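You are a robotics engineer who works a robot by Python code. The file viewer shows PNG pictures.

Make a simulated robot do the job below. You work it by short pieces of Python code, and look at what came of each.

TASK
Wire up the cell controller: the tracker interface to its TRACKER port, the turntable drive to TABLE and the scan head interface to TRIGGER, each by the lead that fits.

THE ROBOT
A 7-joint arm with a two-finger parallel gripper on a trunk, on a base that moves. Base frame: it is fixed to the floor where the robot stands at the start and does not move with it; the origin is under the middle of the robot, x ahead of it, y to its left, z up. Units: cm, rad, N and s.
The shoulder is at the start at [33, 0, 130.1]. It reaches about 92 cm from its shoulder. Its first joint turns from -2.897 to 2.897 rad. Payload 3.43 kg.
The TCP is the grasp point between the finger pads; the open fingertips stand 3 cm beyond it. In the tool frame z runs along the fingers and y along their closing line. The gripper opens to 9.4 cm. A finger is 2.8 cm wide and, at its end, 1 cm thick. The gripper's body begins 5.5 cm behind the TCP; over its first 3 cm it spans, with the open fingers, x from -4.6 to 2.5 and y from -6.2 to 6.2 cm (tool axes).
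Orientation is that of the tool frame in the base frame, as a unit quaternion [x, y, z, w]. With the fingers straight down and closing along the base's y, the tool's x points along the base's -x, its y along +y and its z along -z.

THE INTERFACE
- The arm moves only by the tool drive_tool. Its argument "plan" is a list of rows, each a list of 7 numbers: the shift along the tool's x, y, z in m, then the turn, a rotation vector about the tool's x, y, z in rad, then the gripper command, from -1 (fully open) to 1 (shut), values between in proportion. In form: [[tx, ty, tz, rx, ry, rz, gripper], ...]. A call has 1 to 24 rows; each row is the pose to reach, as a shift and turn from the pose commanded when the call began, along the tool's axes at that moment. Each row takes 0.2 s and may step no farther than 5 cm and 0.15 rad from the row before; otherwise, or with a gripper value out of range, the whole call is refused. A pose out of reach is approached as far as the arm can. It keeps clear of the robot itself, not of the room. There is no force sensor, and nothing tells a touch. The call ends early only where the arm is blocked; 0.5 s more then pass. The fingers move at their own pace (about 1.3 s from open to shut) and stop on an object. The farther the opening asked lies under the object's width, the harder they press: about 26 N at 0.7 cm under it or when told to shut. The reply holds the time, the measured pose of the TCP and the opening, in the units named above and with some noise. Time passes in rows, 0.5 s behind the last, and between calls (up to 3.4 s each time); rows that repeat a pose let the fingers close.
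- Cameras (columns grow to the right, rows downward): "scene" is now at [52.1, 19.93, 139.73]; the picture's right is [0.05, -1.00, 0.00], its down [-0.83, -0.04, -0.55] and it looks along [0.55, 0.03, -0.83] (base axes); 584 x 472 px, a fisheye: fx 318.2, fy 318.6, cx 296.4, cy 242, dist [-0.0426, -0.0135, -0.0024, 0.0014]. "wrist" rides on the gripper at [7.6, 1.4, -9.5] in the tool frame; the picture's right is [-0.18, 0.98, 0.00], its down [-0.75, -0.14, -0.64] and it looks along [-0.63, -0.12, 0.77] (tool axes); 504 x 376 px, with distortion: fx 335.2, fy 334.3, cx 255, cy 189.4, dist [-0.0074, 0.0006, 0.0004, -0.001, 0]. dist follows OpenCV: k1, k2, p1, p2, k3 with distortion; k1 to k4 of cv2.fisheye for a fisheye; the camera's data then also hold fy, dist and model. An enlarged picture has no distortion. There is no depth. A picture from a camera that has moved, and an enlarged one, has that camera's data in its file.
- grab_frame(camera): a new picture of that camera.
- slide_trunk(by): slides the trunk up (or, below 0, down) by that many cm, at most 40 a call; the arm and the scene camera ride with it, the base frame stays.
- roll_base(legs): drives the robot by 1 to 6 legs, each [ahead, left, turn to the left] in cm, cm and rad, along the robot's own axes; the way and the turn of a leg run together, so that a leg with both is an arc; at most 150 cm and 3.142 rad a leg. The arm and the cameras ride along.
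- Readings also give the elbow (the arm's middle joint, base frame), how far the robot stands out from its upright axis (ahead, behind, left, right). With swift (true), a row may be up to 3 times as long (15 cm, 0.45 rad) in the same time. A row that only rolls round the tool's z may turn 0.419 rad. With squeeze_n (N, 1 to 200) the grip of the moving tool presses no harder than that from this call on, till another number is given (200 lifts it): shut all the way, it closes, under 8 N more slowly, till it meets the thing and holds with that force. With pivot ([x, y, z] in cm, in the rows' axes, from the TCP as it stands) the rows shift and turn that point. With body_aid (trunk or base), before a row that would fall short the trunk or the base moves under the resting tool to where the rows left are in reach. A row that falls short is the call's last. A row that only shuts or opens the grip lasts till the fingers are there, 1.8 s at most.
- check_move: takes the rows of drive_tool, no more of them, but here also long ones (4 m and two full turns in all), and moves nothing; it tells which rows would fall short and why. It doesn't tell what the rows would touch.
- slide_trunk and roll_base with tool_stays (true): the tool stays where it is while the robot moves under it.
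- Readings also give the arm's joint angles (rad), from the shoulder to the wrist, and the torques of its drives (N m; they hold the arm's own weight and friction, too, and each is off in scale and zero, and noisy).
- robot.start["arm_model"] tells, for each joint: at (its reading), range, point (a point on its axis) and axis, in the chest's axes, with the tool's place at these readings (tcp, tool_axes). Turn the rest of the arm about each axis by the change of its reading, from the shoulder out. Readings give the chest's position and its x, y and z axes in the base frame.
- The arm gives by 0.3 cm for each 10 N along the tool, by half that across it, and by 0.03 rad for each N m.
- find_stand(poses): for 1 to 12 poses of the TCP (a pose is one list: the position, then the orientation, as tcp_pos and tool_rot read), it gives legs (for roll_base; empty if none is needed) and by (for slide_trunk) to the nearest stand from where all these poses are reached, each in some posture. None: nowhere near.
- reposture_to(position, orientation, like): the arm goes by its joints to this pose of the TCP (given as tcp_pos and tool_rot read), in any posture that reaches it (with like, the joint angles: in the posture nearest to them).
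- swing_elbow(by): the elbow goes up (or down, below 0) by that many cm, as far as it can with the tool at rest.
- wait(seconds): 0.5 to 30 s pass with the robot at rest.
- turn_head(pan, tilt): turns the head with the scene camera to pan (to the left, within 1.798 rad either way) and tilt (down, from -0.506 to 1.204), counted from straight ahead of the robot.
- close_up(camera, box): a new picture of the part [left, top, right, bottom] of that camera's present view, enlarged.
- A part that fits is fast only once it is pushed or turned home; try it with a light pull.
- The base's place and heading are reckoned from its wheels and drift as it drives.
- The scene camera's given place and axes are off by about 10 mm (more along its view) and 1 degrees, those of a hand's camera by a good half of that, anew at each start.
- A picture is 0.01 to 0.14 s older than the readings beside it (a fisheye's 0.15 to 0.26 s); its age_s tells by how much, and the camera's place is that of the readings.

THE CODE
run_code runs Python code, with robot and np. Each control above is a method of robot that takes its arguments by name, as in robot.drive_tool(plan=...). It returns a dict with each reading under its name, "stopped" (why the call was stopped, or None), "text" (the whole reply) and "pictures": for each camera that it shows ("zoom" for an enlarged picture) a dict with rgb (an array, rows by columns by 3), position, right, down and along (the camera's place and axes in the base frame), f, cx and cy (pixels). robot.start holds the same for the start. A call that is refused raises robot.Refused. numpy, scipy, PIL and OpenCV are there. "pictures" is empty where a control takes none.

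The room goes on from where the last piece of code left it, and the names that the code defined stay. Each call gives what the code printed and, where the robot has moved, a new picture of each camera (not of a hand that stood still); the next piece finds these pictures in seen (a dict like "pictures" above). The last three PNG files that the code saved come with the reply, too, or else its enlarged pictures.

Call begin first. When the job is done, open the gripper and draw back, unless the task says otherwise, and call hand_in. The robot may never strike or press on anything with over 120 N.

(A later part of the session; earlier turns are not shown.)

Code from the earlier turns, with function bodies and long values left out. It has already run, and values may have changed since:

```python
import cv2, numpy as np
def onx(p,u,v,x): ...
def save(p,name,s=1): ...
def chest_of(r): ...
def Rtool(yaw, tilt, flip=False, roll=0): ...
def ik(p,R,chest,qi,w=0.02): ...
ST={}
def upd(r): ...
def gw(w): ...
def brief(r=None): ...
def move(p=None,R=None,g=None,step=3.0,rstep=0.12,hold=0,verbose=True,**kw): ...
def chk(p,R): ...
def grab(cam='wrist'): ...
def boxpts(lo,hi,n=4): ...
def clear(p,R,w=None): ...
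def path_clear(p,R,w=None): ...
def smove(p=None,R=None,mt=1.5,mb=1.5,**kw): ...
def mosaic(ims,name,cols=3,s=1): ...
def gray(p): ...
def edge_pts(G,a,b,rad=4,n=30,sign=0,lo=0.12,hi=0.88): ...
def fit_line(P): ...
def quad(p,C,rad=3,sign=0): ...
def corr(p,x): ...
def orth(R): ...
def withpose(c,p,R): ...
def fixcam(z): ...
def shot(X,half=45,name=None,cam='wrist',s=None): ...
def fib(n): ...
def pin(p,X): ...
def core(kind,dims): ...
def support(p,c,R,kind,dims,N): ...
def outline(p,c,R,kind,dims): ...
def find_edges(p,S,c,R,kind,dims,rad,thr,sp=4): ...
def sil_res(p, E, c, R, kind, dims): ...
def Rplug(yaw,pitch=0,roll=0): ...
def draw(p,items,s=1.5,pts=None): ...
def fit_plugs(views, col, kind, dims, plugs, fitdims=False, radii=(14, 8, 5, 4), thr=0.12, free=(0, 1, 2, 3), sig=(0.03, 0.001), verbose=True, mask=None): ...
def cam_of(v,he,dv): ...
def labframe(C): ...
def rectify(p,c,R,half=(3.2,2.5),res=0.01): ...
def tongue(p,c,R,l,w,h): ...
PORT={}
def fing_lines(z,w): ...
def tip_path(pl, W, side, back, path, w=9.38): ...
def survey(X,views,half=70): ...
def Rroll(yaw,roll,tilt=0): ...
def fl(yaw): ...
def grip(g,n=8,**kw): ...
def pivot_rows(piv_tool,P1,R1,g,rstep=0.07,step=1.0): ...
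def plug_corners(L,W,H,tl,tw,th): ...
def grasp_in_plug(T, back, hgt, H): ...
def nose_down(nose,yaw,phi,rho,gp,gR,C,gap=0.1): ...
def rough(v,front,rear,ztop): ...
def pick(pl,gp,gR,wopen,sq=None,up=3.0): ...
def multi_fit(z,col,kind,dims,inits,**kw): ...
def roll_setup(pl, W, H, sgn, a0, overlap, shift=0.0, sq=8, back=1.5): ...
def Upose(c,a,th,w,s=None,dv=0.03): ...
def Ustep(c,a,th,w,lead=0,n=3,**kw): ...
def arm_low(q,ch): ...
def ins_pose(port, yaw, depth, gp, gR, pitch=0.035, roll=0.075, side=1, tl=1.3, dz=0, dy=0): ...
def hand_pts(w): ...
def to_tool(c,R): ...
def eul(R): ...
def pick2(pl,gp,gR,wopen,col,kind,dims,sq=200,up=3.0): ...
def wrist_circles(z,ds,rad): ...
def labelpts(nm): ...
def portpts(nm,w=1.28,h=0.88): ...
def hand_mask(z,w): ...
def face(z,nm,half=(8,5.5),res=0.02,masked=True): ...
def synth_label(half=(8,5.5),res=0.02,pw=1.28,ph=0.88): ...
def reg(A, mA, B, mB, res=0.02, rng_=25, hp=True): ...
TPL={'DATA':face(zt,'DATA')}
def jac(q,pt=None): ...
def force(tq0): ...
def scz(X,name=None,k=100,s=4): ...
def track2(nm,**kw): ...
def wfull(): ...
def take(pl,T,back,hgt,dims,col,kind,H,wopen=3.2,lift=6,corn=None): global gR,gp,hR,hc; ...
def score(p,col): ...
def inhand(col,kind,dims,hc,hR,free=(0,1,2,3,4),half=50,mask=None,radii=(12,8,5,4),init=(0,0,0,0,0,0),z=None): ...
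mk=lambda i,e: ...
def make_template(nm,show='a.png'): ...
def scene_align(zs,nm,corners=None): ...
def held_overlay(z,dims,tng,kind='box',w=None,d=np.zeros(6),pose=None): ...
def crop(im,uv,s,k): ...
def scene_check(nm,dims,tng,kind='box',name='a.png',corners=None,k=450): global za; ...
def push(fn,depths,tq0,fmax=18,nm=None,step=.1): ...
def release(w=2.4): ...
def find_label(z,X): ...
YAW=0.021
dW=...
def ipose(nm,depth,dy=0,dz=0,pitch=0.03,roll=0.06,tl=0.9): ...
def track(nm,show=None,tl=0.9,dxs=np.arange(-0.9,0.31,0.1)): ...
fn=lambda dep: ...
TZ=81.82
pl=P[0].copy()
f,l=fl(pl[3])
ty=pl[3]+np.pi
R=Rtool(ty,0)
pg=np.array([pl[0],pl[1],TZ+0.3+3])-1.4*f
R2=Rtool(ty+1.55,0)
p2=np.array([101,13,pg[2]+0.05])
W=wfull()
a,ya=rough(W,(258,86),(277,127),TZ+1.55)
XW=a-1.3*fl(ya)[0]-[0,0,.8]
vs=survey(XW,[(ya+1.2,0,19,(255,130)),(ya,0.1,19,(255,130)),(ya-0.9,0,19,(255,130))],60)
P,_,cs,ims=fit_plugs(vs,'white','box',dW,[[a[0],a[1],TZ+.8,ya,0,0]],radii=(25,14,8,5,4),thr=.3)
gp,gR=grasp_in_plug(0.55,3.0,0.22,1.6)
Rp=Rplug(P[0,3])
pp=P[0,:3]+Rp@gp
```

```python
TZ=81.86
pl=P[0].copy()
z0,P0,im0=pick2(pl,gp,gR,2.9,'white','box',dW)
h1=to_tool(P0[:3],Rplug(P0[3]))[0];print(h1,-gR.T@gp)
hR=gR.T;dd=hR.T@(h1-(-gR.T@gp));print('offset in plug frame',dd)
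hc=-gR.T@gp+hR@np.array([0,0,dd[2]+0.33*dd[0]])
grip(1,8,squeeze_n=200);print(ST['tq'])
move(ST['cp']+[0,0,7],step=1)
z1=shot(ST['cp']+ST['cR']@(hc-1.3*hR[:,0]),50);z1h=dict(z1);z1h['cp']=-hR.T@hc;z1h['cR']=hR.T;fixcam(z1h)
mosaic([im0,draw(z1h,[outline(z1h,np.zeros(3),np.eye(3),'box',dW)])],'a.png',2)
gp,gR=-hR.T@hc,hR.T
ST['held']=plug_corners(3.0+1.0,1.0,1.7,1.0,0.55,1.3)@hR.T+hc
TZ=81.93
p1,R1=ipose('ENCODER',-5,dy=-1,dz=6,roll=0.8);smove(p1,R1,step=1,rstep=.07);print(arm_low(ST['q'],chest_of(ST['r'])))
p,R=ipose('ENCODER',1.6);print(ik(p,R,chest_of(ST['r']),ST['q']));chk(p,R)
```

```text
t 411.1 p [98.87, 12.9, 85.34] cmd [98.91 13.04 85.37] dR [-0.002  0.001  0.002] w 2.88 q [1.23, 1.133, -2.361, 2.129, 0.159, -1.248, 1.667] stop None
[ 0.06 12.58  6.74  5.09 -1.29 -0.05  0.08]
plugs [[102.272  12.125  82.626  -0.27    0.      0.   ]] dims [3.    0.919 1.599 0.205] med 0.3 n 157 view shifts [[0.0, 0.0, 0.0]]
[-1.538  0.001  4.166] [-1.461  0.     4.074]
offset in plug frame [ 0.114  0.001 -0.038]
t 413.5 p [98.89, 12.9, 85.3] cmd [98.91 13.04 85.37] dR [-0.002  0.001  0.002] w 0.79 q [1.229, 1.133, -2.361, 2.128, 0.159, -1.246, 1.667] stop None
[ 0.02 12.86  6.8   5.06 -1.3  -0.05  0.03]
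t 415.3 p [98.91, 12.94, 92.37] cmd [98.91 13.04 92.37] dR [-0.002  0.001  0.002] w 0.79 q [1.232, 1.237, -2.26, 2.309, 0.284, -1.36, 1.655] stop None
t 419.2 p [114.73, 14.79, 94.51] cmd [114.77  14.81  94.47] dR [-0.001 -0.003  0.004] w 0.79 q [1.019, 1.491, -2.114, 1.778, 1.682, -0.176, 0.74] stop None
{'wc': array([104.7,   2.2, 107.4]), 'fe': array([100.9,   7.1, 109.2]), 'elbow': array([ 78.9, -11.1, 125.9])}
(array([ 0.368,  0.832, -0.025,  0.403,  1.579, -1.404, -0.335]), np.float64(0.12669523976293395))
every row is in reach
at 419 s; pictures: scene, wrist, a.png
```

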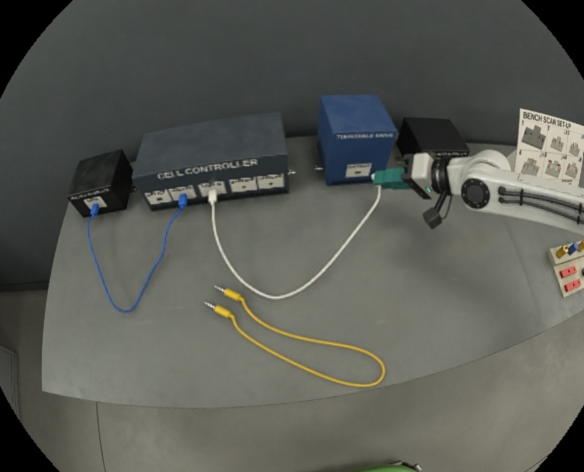

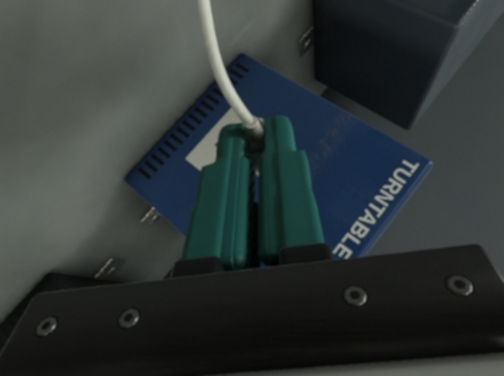

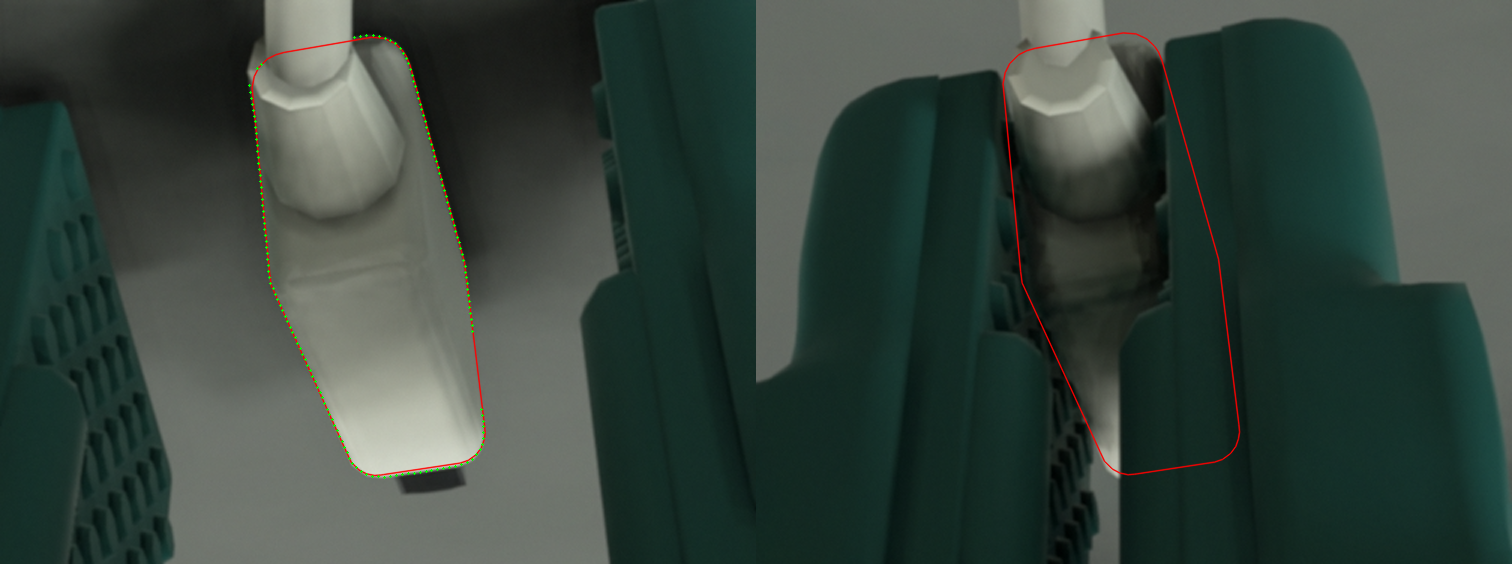

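```python
r=upd(robot.swing_elbow(by=-16));brief();print(arm_low(ST['q'],chest_of(ST['r'])))
r=upd(robot.slide_trunk(by=-8,tool_stays=True));brief();print(arm_low(ST['q'],chest_of(ST['r'])),r['chest position'])
p,R=ipose('ENCODER',1.6);q,e=ik(p,R,chest_of(ST['r']),ST['q']);print(q,e,arm_low(q,chest_of(ST['r'])));chk(p,R)
```

```text
t 420.7 p [114.83, 14.67, 94.45] cmd [114.77  14.81  94.47] dR [ 0.003  0.    -0.   ] w 0.79 q [1.182, 1.011, -1.669, 1.773, 1.351, -0.75, 0.661] stop None
{'wc': array([104.7,   2. , 107.3]), 'fe': array([101.3,   7. , 109.5]), 'elbow': array([ 72.2,  -8.7, 110.7])}
t 422.6 p [114.74, 14.55, 94.67] cmd [114.77  14.81  94.47] dR [ 0.006 -0.001  0.002] w 0.79 q [1.187, 1.112, -1.583, 1.895, 1.375, -0.831, 0.798] stop None
{'wc': array([104.7,   2.1, 107.4]), 'fe': array([100.7,   6.9, 109. ]), 'elbow': array([ 72.8, -10.6, 106.3])} [57.4, 19.12, 122.71]
[ 0.8    0.762 -0.937  1.063  2.085 -1.082  0.035] 8.765475284805032e-05 {'wc': array([111. ,  -2.5,  88. ]), 'fe': array([111. ,  -2.1,  94.5]), 'elbow': array([78.2,  1.3, 97.4])}
every row is in reach
at 423 s; pictures: scene, wrist
```

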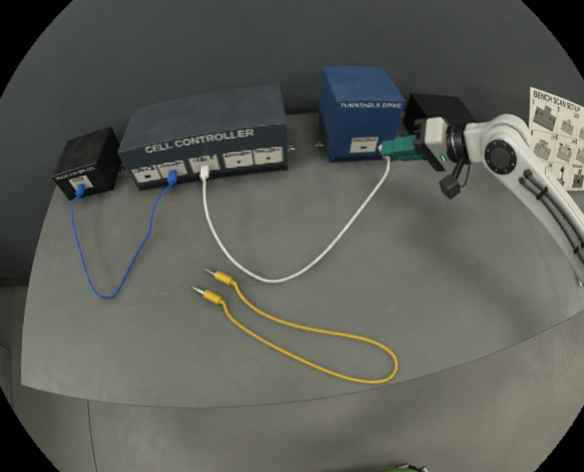

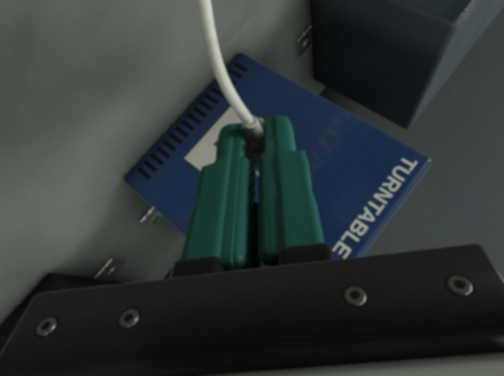

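```python
def make_template(nm,show='a.png',ph=0.55):
    zt=shot(PORT[nm]+[0,0,1.5],130)
    A,mA=face(zt,nm);B,mB=synth_label()
    d,cq=reg(A,mA,B,mB,hp=False,rng_=25);print('label shift',d,cq)
    f,l=fl(YAW);PORT[nm]=PORT[nm]+d[0]*l+[0,0,d[1]]
    TPL[nm]=face(zt,nm)
    z=shot(PORT[nm],70);save(draw(z,[pin(z,labelpts(nm))[0],pin(z,portpts(nm,1.3,ph))[0]],1.5),show)
    return d
p,R=ipose('ENCODER',-3.5,dy=-3,dz=5);smove(p,R,step=1.0,rstep=.07);a=arm_low(ST['q'],chest_of(ST['r']));print(a)
if a['fe'][2]-a['wc'][2]>5:
    p,R=ipose('ENCODER',-2.5,dy=-4.5,dz=1.5);smove(p,R,step=1.0,mt=1,hold=1);print(ST['tq'],arm_low(ST['q'],chest_of(ST['r'])))
    d=make_template('ENCODER','b.png');TZ+=d[1]
    p,R=ipose('ENCODER',-2.5,dy=-4.5,dz=0.3);smove(p,R,step=.4,mt=0.2,hold=2);print(ST['tq'],clear(p,R))
    d=make_template('ENCODER');TZ+=d[1]
```

```text
t 425.2 p [116.18, 11.84, 91.68] cmd [116.28  12.03  91.69] dR [ 0.006 -0.003  0.001] w 0.79 q [1.122, 0.787, -1.204, 1.414, 2.142, -1.004, 0.201] stop None
{'wc': array([105.9,  -5.8,  93. ]), 'fe': array([105. ,  -4.8,  99.3]), 'elbow': array([71.9, -4.2, 97.5])}
t 426.4 p [117.33, 10.59, 88.16] cmd [117.31  10.55  88.19] dR [ 0.006 -0.003  0.001] w 0.79 q [1.03, 0.778, -1.119, 1.215, 2.169, -1.091, 0.072] stop None
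[ 0.51 18.74  5.99  7.17  0.83  0.17  0.1 ] {'wc': array([106.9,  -7.2,  89.4]), 'fe': array([106.7,  -6.6,  95.8]), 'elbow': array([73.9, -2.8, 97.4])}
label shift [-0.143 -0.574] 0.105
t 428.0 p [117.32, 10.37, 86.48] cmd [117.31  10.41  86.42] dR [ 0.006 -0.002 -0.   ] w 0.79 q [1.0, 0.77, -1.093, 1.145, 2.173, -1.121, 0.021] stop None
[-0.23 18.99  5.08  6.01  0.63  0.26 -0.01] {'fing': (3.0, 3.73), 'body': (0.69, 6.96), 'wrist': (1.58, 10.2), 'cam': (5.05, 16.59)}
label shift [0.13  0.451] 0.917
at 428 s; pictures: scene, wrist, b.png, a.png
```

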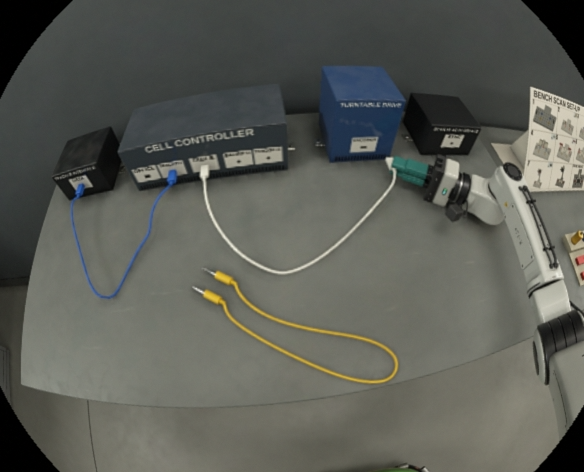

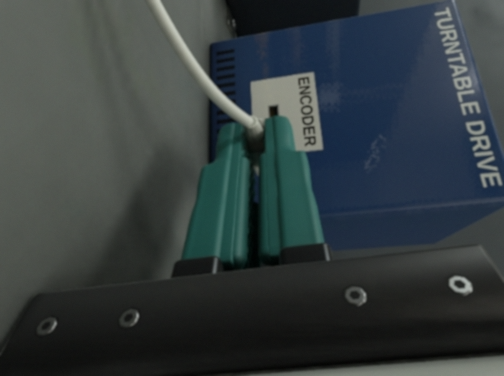

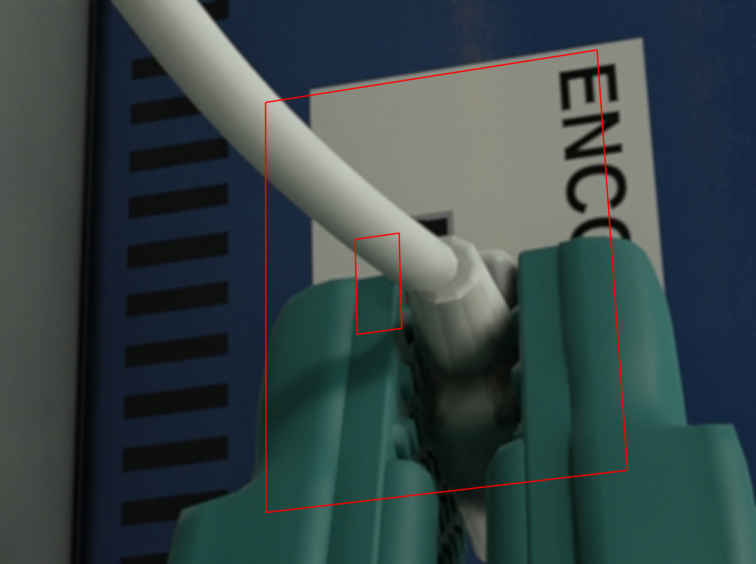

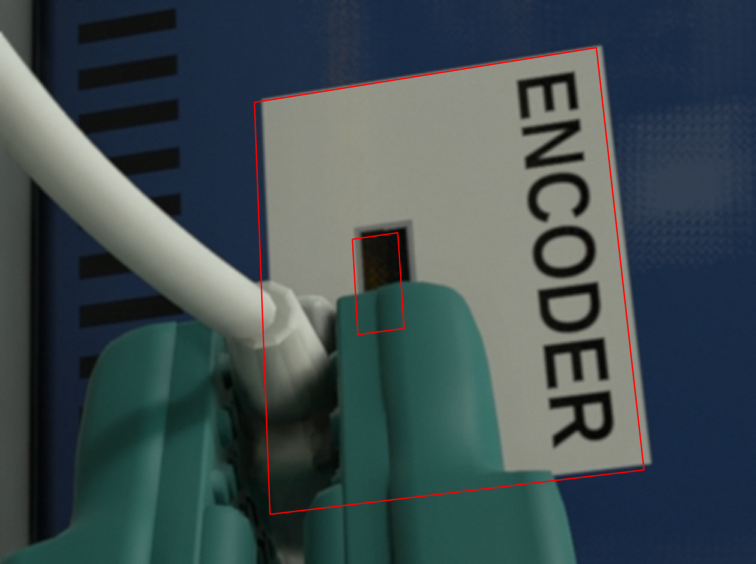

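```python
move(ST['cp']+[0,0,0.6],step=.3,hold=2);print(ST['tq'])
def hand_mask(z,w):
    M=np.zeros(z['rgb'].shape[:2],np.uint8);h=w/2
    for lo,hi in (([-1.5,h-.4,-5],[1.5,h+1.1,3.1]),([-1.5,-h-1.1,-5],[1.5,-h+.4,3.1]),([-1.6,h-.4,-5],[1.6,h+1.75,1.2]),([-1.6,-h-1.75,-5],[1.6,-h+.4,1.2]),([-2.6,-4.9,-7.5],[2.6,4.9,-5.3]),([-1.7,-h-2,-6],[1.7,h+2,-4.2])):
        uv,_=pin(z,boxpts(lo,hi,2)@z['cR'].T+z['cp']);cv2.fillConvexPoly(M,cv2.convexHull(np.clip(uv,-5000,5000).astype(np.int32)),255)
    if ST.get('held') is not None:
        uv,_=pin(z,ST['held']@z['cR'].T+z['cp']);cv2.fillConvexPoly(M,cv2.convexHull(uv.astype(np.int32)),255)
    I=z['rgb'].astype(float);M[(I[...,0]-I[...,2])>35]=255
    return cv2.dilate(M,np.ones((7,7),np.uint8))
def make_template(nm,show='a.png',ph=0.55):
    zt=shot(PORT[nm]+[0,0,1.5],130)
    A,mA=face(zt,nm);B,mB=synth_label()
    d,cq=reg(A,mA,B,mB,hp=False,rng_=20);print('label shift',d,cq)
    if cq<0.8: d=d*0;print('not used')
    f,l=fl(YAW);PORT[nm]=PORT[nm]+d[0]*l+[0,0,d[1]]
    TPL[nm]=face(zt,nm)
    z=shot(PORT[nm],70);save(draw(z,[pin(z,labelpts(nm))[0],pin(z,portpts(nm,1.3,ph))[0]],1.5),show)
    return d
d=make_template('ENCODER');TZ+=d[1];print(PORT['ENCODER'],TZ)
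```

```text
t 428.9 p [117.29, 10.23, 86.99] cmd [117.31  10.41  87.02] dR [ 0.006 -0.003  0.001] w 0.79 q [1.014, 0.785, -1.124, 1.162, 2.196, -1.103, 0.026] stop None
[-0.37 18.08  6.16  6.29  1.01 -0.08  0.03]
label shift [0.108 0.139] 0.993
[123.924  17.99   86.424] 81.94629275481677
at 429 s; pictures: scene, wrist, a.png
```

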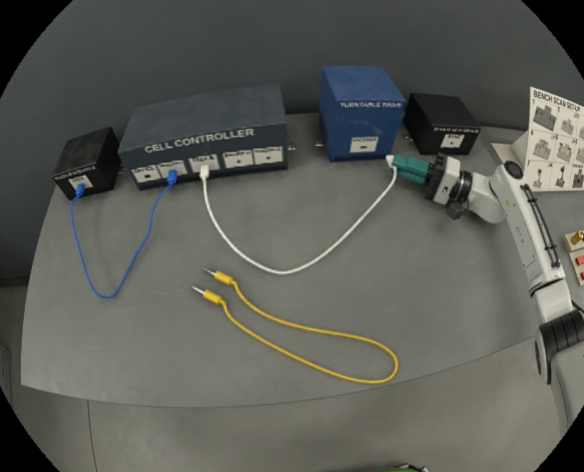

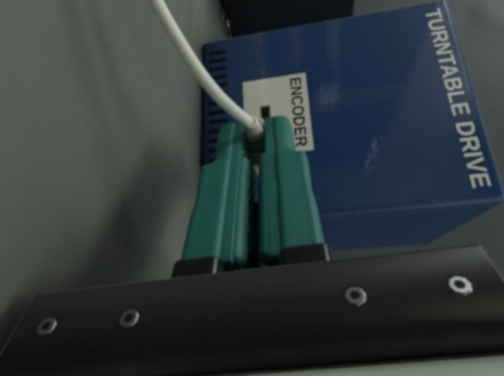

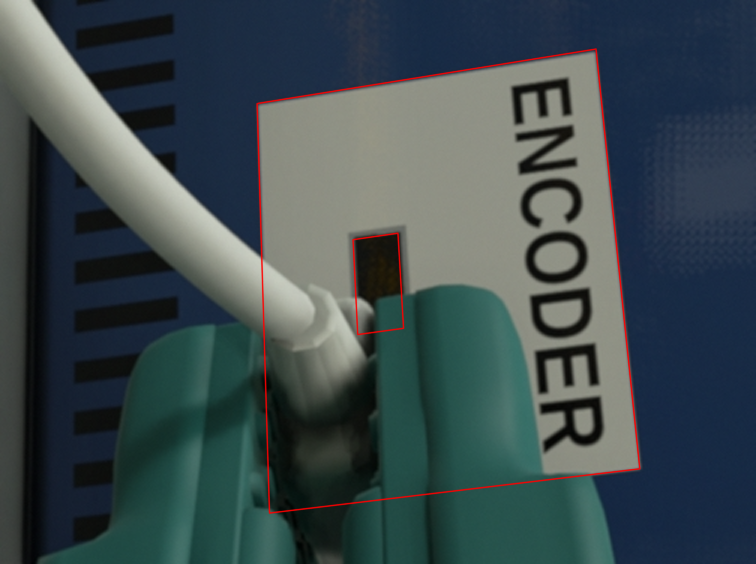

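```python
p,R=ipose('ENCODER',-0.9,dz=0.0,roll=.065);smove(p+[0,0,.3],R,step=.8,mt=0.2,mb=.5,verbose=False);move(p,R,step=.15,hold=2);print(ST['tq'])
d,z=track('ENCODER',dxs=np.arange(-.4,.41,.1))
scene_check('ENCODER',dW,(0.9,0.45,1.2))
```

```text
t 431.8 p [118.92, 15.05, 86.67] cmd [118.81  15.18  86.72] dR [ 0.002 -0.002  0.002] w 0.79 q [0.946, 0.759, -1.122, 1.204, 2.15, -1.012, 0.058] stop None
[ 0.34 17.88  6.04  7.34  0.83  0.14  0.09]
   tip depth -1.30 left -0.28 up -0.06 | dx -0.40 shift [0.279 0.056] corr 0.588
[ 0.06 -0.26 -0.06  0.25  0.07 -0.23 -0.06  0.23]
at 432 s; pictures: scene, wrist, a.png
```

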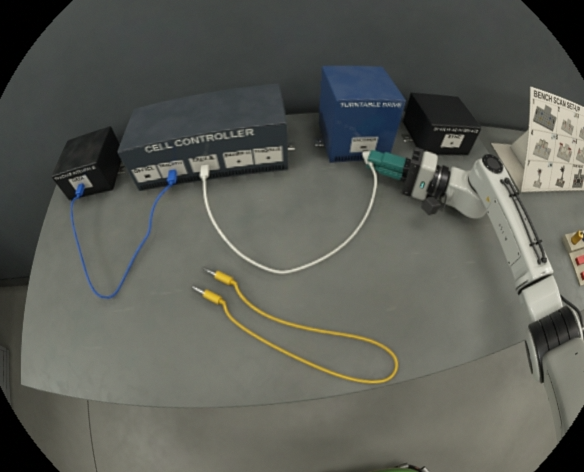

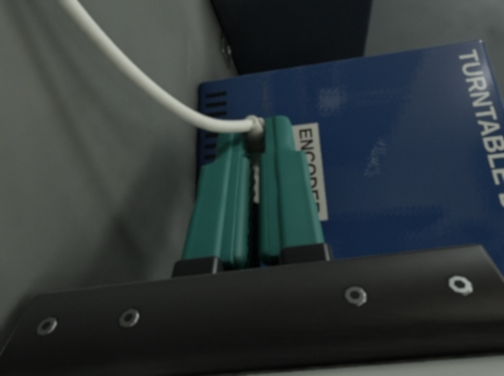

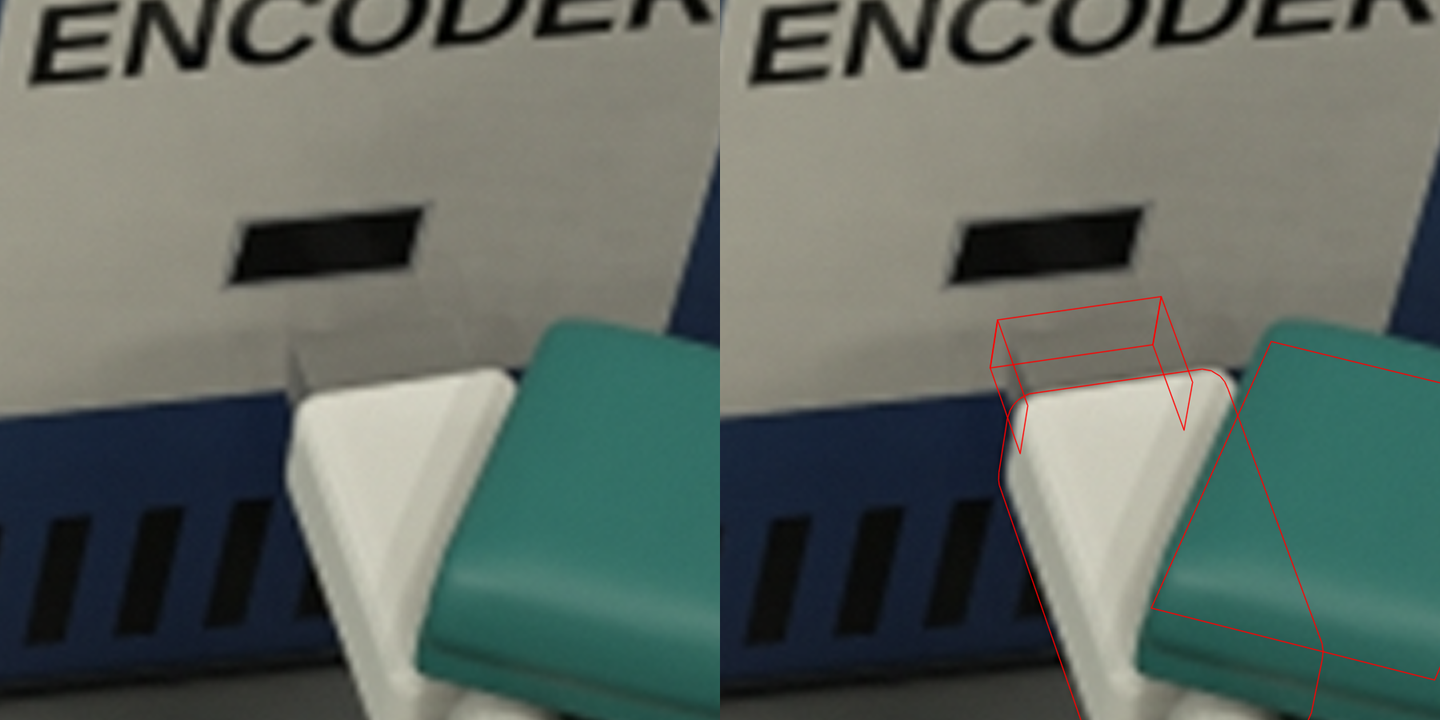

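```python
def track0(nm):
    z=shot(PORT[nm]+[0,0,1.5],130);A,mA=face(z,nm);d,cq=reg(A,mA,*TPL[nm]);B,mB=synth_label();d2_,cq2=reg(A,mA,B,mB,hp=False,rng_=15);print('   face shift',d,cq,'label',d2_,cq2);return d
off=np.array([0.07,0.04])
fn=lambda dep:ipose('ENCODER',dep,dy=off[0],dz=off[1],roll=.065)
p,R=fn(-0.15);move(p,R,step=.2,hold=2);print(ST['tq']);tq0=ST['tq'].copy()
track0('ENCODER')
scene_check('ENCODER',dW,(0.9,0.45,1.2))
```

```text
t 433.2 p [119.63, 15.2, 86.79] cmd [119.56  15.26  86.76] dR [ 0.003 -0.001  0.001] w 0.79 q [0.913, 0.771, -1.101, 1.168, 2.157, -1.016, 0.047] stop None
[-0.1  18.93  6.28  6.64  0.96  0.03 -0.01]
   face shift [-0.015  0.02 ] 0.436 label [-0.025  0.006] 0.996
[ 0.14 -0.4  -0.14  0.38  0.12 -0.34 -0.13  0.37]
at 433 s; pictures: scene, wrist, a.png
```

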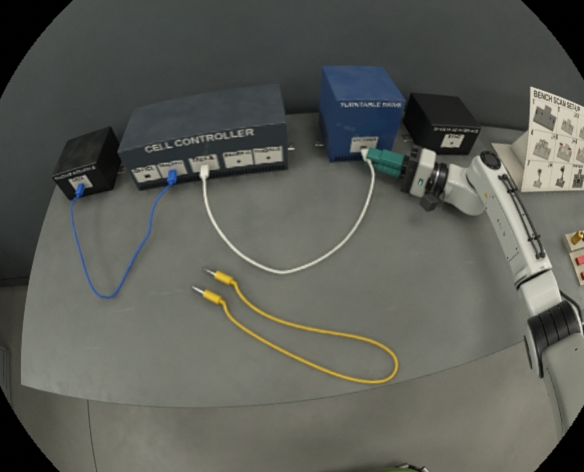

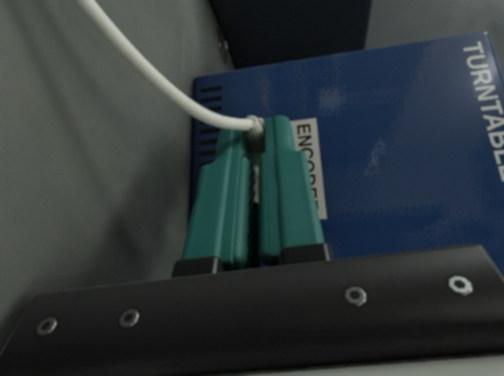

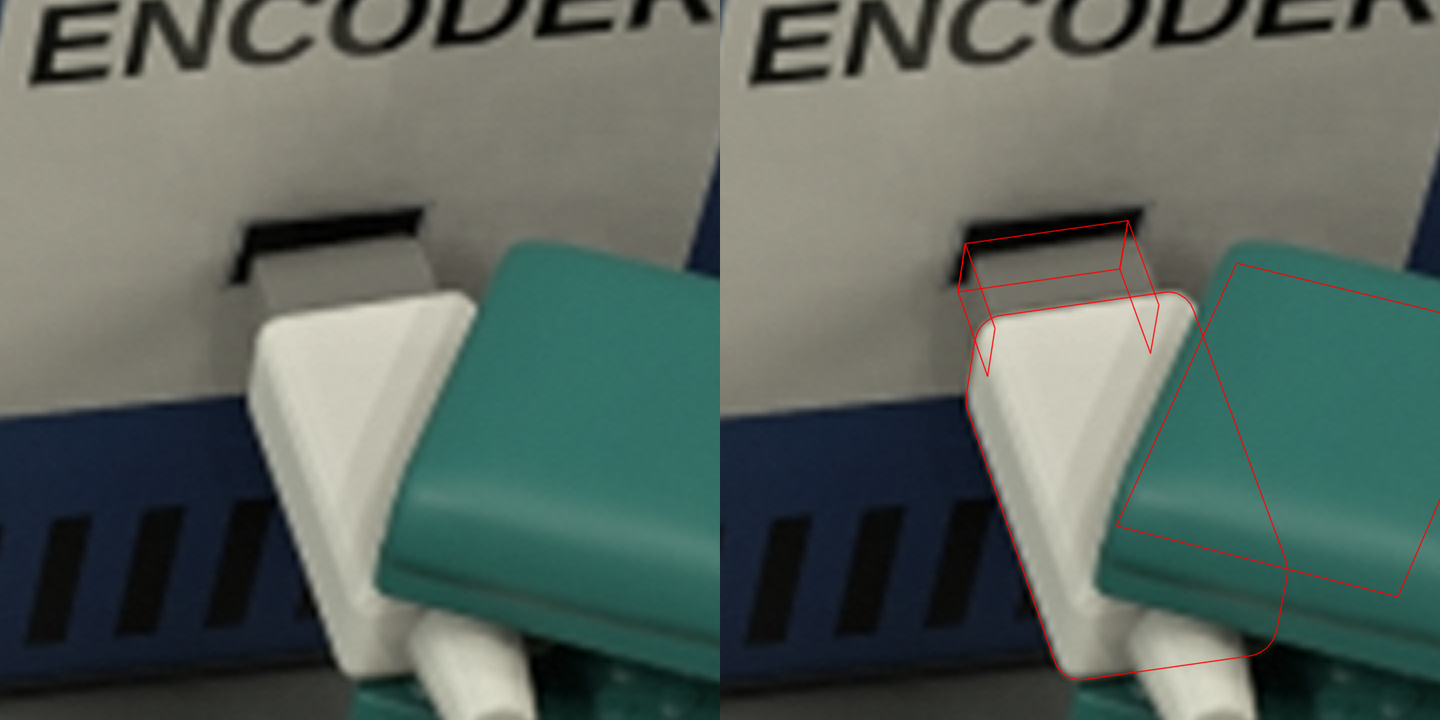

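```python
off=np.array([0.025,0.04])
ims=[]
for dep in [0.1,0.35,0.6,0.85]:
    push(fn,[dep],tq0);ims.append(scz(PORT['ENCODER']-[0.5,0,0],k=60))
    if np.linalg.norm(force(tq0))>13: break
mosaic(ims,'a.png',4,.8)
```

```text
0.1 F [1.3 0.1 0.4] lag [ 0.02 -0.08  0.12] dR [ 0.002  0.001 -0.   ] w 0.79
0.35 F [ 3.8 -0.5  0.6] lag [-0.12 -0.19  0.11] dR [0.002 0.002 0.004] w 0.79
0.6 F [ 9.1 -0.1  0.7] lag [-0.16 -0.13  0.07] dR [0.002 0.001 0.012] w 0.79
0.85 F [11.9  0.3  0.7] lag [-0.42 -0.13  0.13] dR [0.002 0.003 0.013] w 0.79
at 437 s; pictures: scene, wrist, a.png
```

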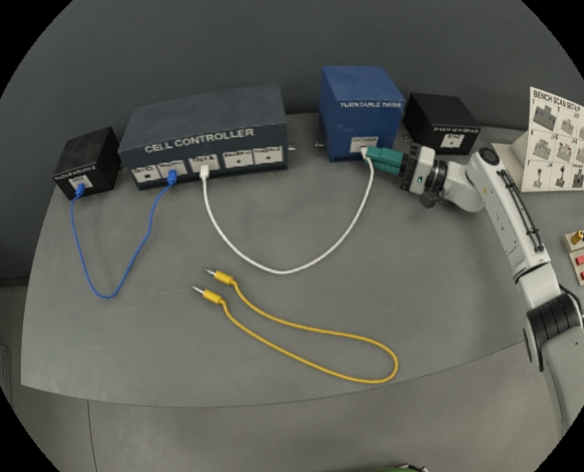

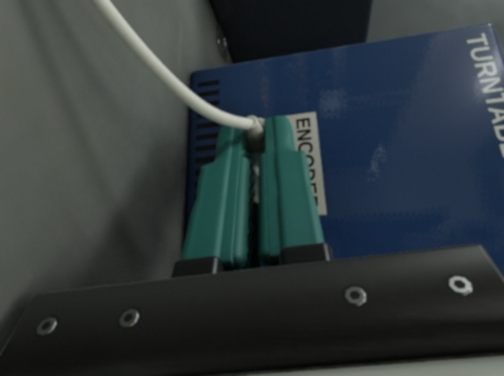

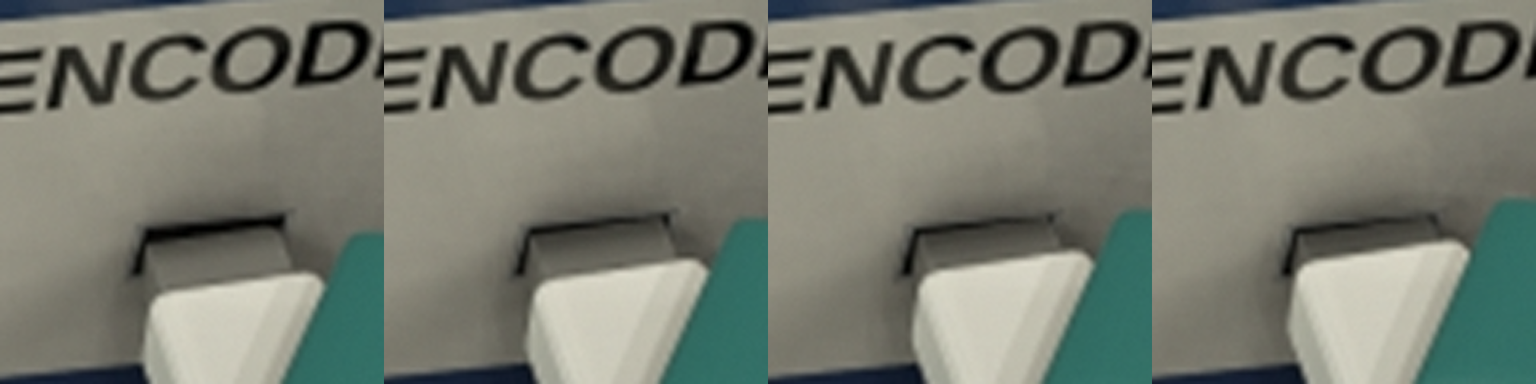

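```python
ims=[]
for dep in [1.1,1.35,1.55,1.72]:
    push(fn,[dep],tq0,fmax=30);ims.append(scz(PORT['ENCODER']-[0.5,0,0],k=60))
    if np.linalg.norm(force(tq0))>23: break
mosaic(ims,'a.png',4,.8)
```

```text
1.1 F [13.7  0.6  0.1] lag [-0.42 -0.16  0.03] dR [0.002 0.003 0.016] w 0.79
1.35 F [14.5 -0.  -0.5] lag [-0.37 -0.13 -0.08] dR [0.002 0.003 0.013] w 0.79
1.55 F [17.7  0.4 -0.8] lag [-0.56 -0.14 -0.08] dR [0.004 0.002 0.016] w 0.79
1.72 F [23.7  0.5 -0.5] lag [-0.7  -0.17 -0.09] dR [ 0.004 -0.     0.022] w 0.79
at 440 s; pictures: scene, wrist, a.png
```

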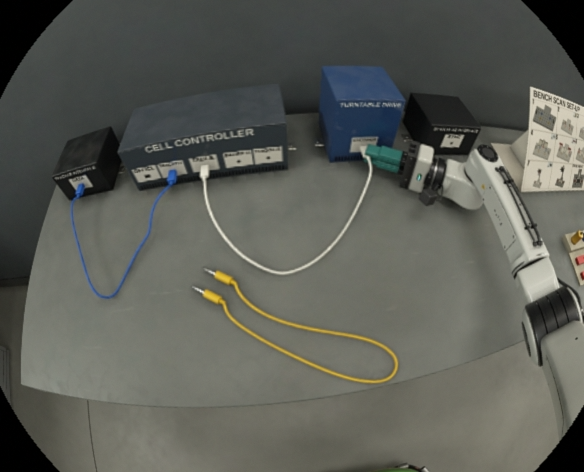

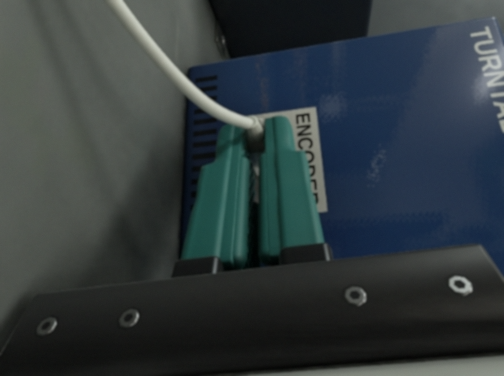

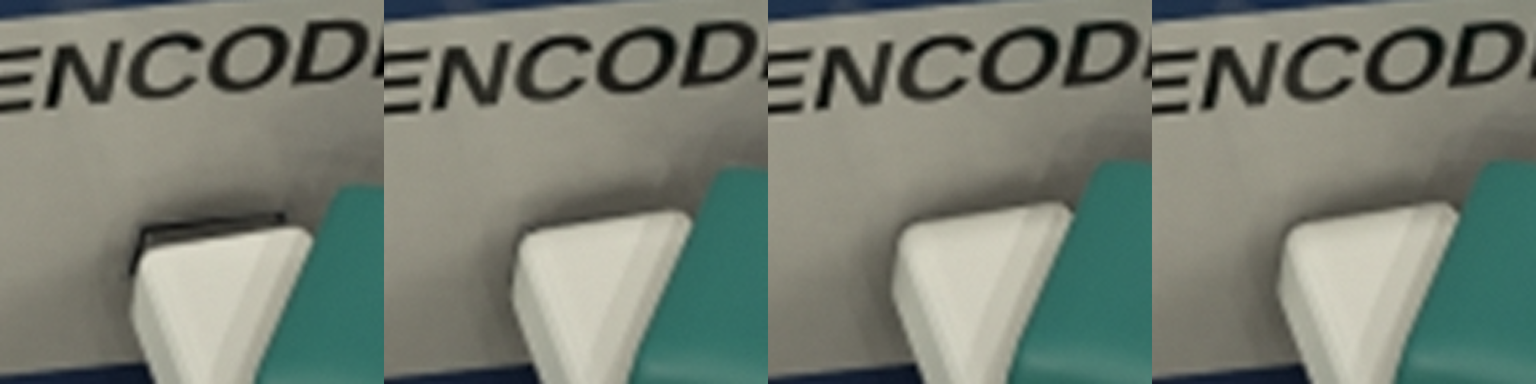

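```python
ims=[]
push(fn,[0.92],tq0,fmax=30,step=.2);ims.append(scz(PORT['ENCODER']-[0.5,0,0],k=60))
push(fn,[0.7],tq0,fmax=30);ims.append(scz(PORT['ENCODER']-[0.5,0,0],k=60))
push(fn,[1.6,0.97],tq0,fmax=30,step=.2)
release(2.0)
ims.append(scz(PORT['ENCODER']-[0.5,0,0],k=60));mosaic(ims,'a.png',3)
z=shot(PORT['ENCODER']-[1.5,0,0],60,'b.png')
```

```text
0.92 F [ 1.9 -0.1  1.2] lag [ 0.04 -0.08 -0.08] dR [0.    0.001 0.002] w 0.79
0.7 F [-5.9 -0.4  2.5] lag [ 0.29 -0.1   0.05] dR [ 0.002  0.002 -0.005] w 0.79
1.6 F [20.4 -0.1  0.4] lag [-0.48 -0.19  0.15] dR [0.001 0.003 0.022] w 0.79
0.97 F [ 1.5 -0.3  2.2] lag [-0.02 -0.1  -0.06] dR [-0.001  0.     0.004] w 0.79
t 446.3 p [120.66, 15.13, 86.75] cmd [120.68  15.24  86.76] dR [-0.001  0.     0.004] w 1.99 q [0.866, 0.799, -1.079, 1.1, 2.183, -1.026, 0.019] stop None
t 449.1 p [118.78, 10.98, 87.02] cmd [118.77  11.2   87.06] dR [-0.001  0.     0.004] w 1.99 q [0.953, 0.803, -1.089, 1.112, 2.19, -1.098, 0.021] stop None
at 449 s; pictures: scene, wrist, a.png, b.png
```

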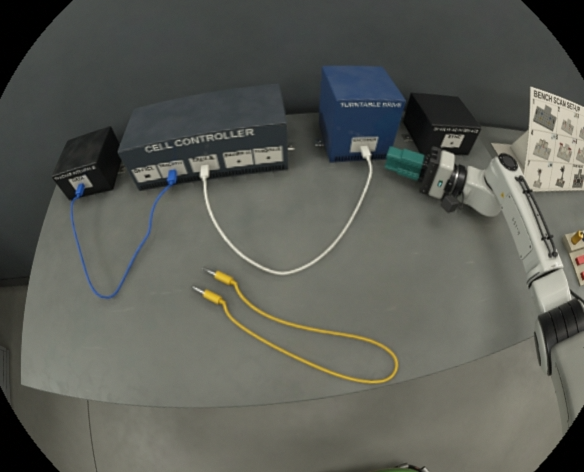

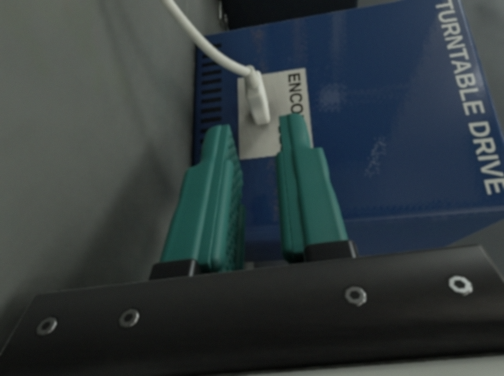

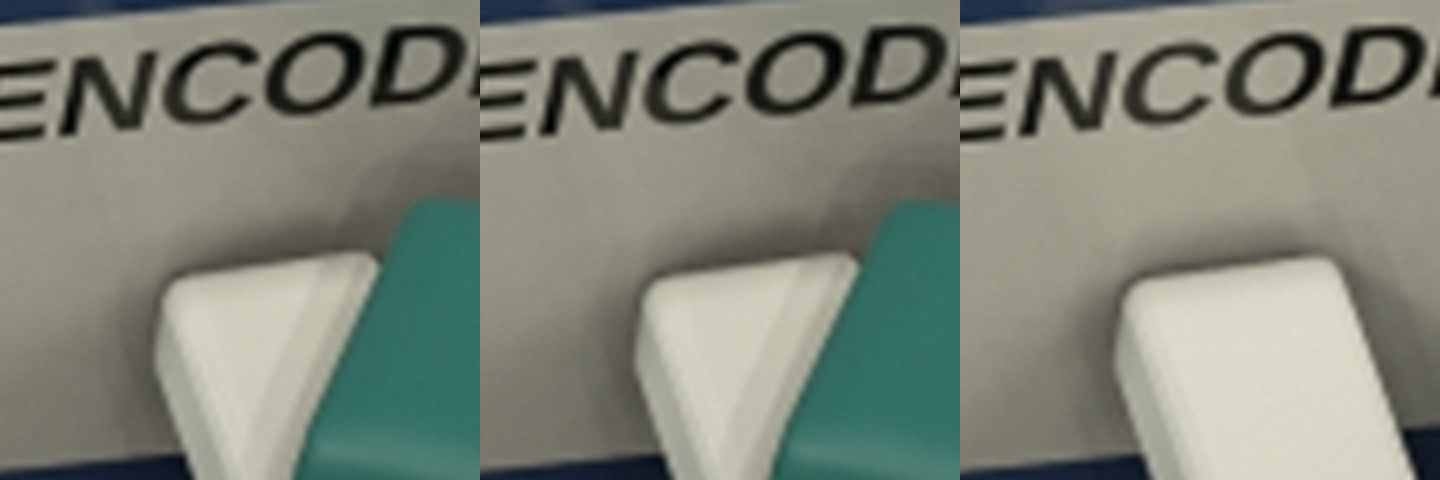

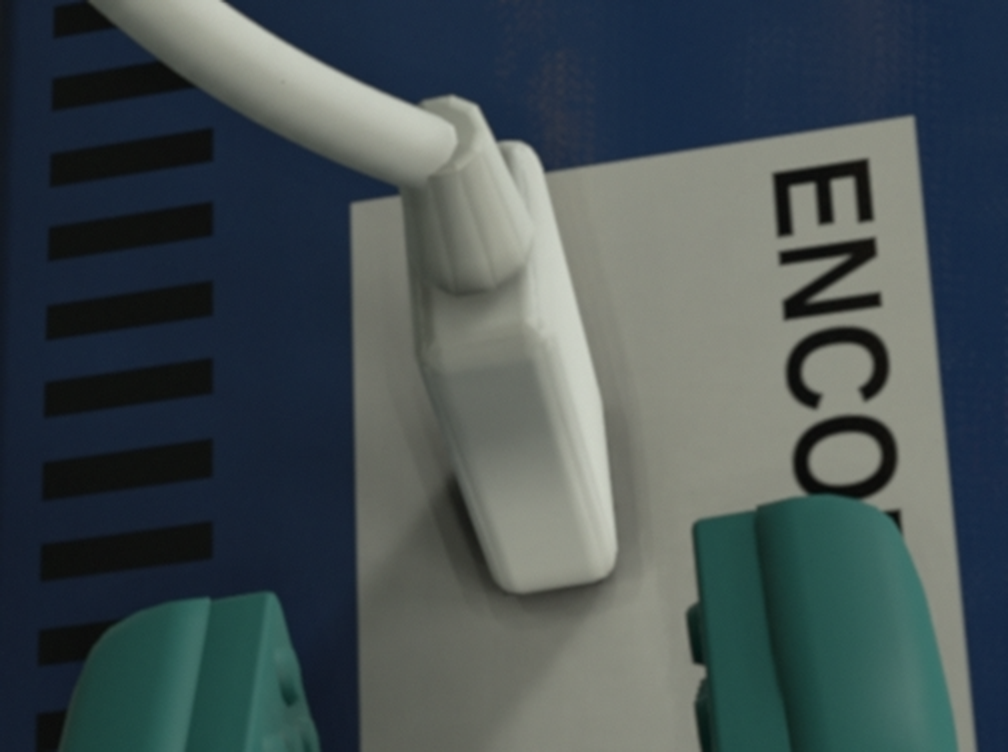

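```python
Sc=grab('scene');print('ctl top',onx(Sc,283,117,122.4),'scan top',onx(Sc,450,121,125.4), 'port chk',onx(Sc,268,157,122.45))
move(ST['cp']+[-3,0,9],step=1.5,verbose=False)
smove([104,20,100],Rtool(0.2,0.15),g=-1,rstep=0.1)
TZ=81.8
XY=np.array([97.2,48.2,82.6])
smove([96,42,96],Rtool(0.6,0.0),rstep=0.1,verbose=False)
vs=survey(XY,[(-0.3,0.1,20,(255,130)),(0.9,0.0,20,(255,130)),(2.2,0.05,20,(255,130))],85);brief()
mosaic(vs,'a.png',2,1.5)
```

```text
ctl top [122.4    34.411  96.241] scan top [125.4    -3.051  92.594] port chk [122.45   37.755  86.186]
t 454.4 p [103.94, 19.78, 100.09] cmd [104.  20. 100.] dR [-0.001 -0.003 -0.001] w 9.4 q [0.939, 1.637, -1.705, 2.234, 1.403, -1.356, 1.1] stop None
t 463.1 p [98.39, 45.61, 90.36] cmd [98.37 45.8  90.29] dR [0.006 0.005 0.004] w 9.4 q [0.257, 1.55, -1.929, 1.977, 1.431, -1.201, -0.48] stop None
at 463 s; pictures: scene, wrist, a.png
```

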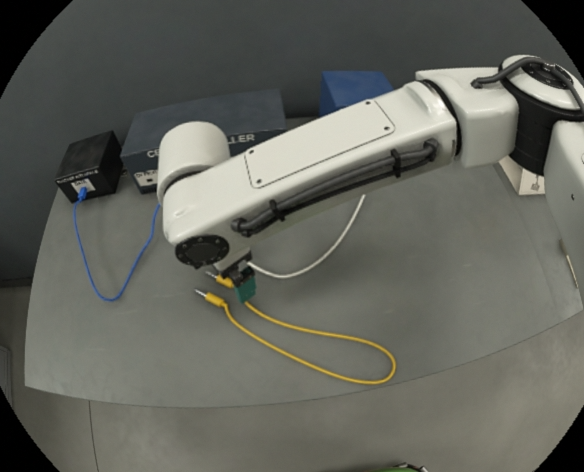

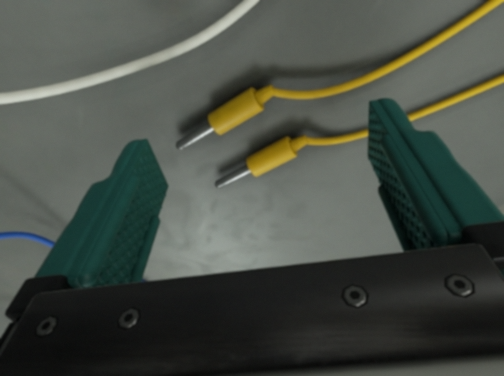

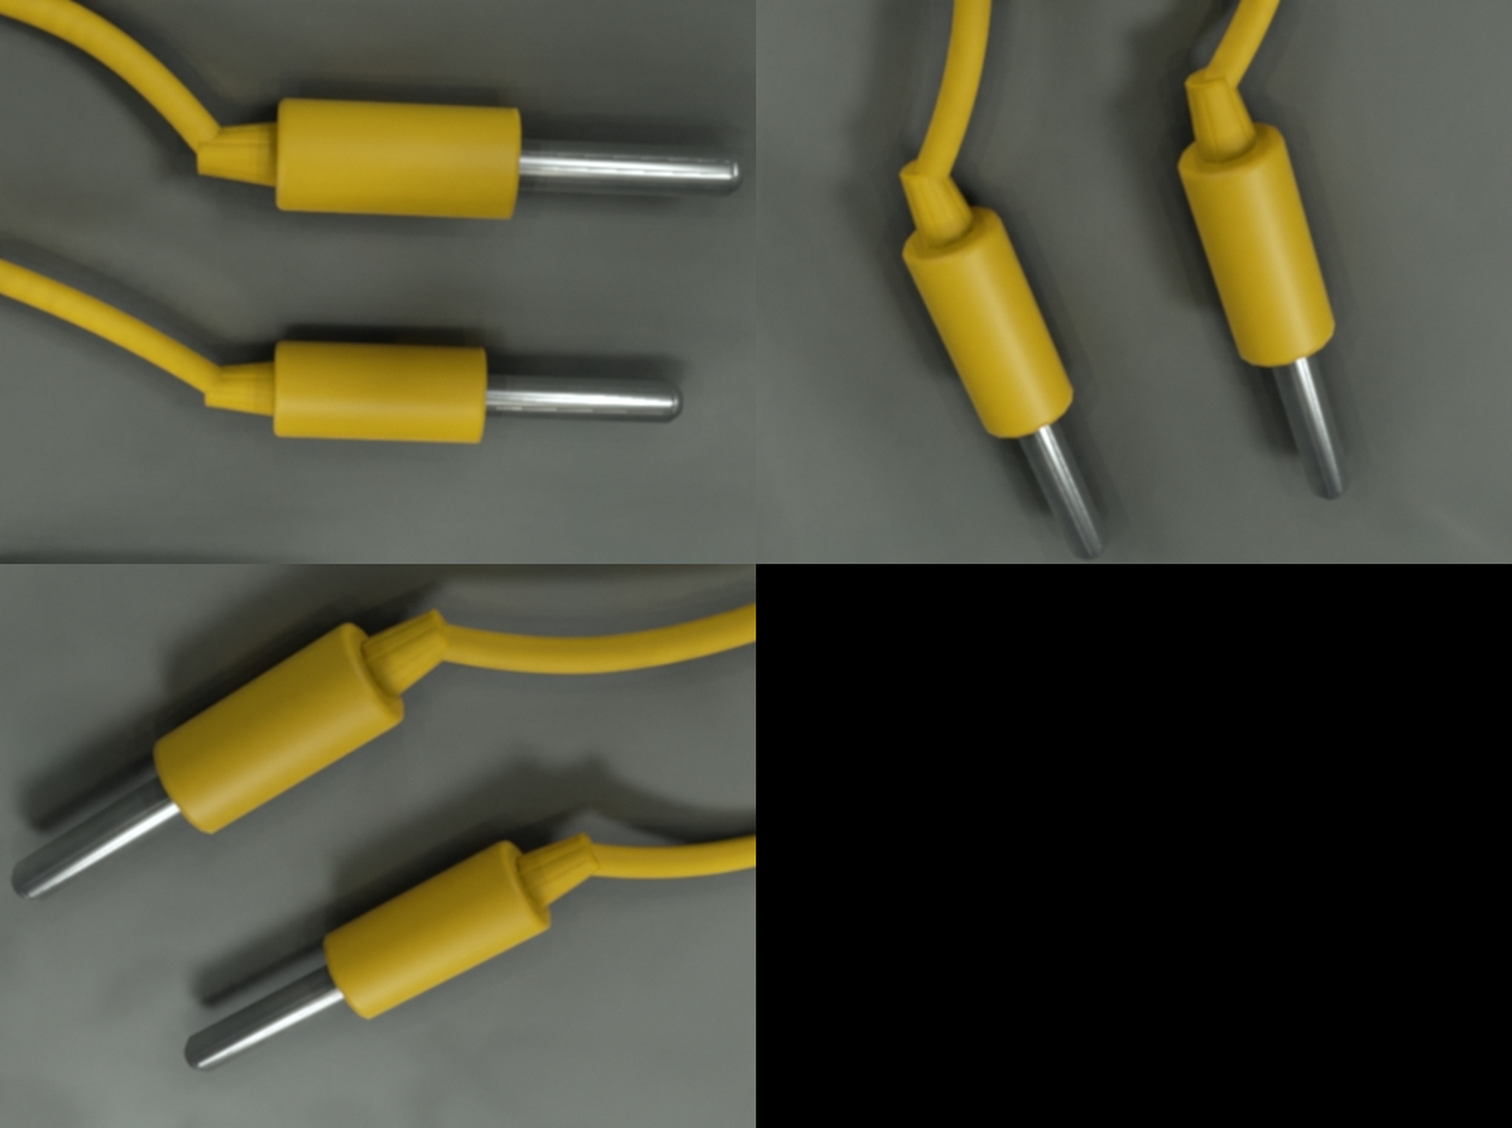

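```python
v=vs[0];a2,y2=rough(v,(518/1.5,163/1.5),(277/1.5,155/1.5),TZ+.72);a1,y1=rough(v,(485/1.5,395/1.5),(274/1.5,389/1.5),TZ+.72);print(a1,y1,a2,y2)
PY,dY,csY,ims=fit_plugs(vs,'yellow','cyl',[3.0,1.4,.1],[[*a1,y1,0,0],[*a2,y2,0,0]],fitdims=True,free=(0,1,2,3,4),radii=(16,8,5,4),thr=0.25)
def pinline(z,c,R,l=2.8,d=0.63): return outline(z,c+R@[l,0,0],R,'cyl',[l,d,0.2])
ims=[draw(csY[i],[outline(csY[i],pl[:3],Rplug(*pl[3:]),'cyl',dY) for pl in PY]+[pinline(csY[i],pl[:3],Rplug(*pl[3:])) for pl in PY]) for i in range(3)]
mosaic(ims,'a.png',2)
```

```text
[99.791 48.614 82.52 ] 1.0300626327728828 [96.462 50.632 82.52 ] 1.031845403730292
plugs [[99.889 48.525 82.381  1.024 -0.004  0.   ]
 [96.568 50.546 82.346  1.023 -0.005  0.   ]] dims [3.076 1.426 0.107] med 0.25 n 588 view shifts [[0.01, 0.03, -0.0], [0.03, -0.01, 0.0], [0.0, -0.02, 0.0]]
at 463 s; pictures: a.png
```

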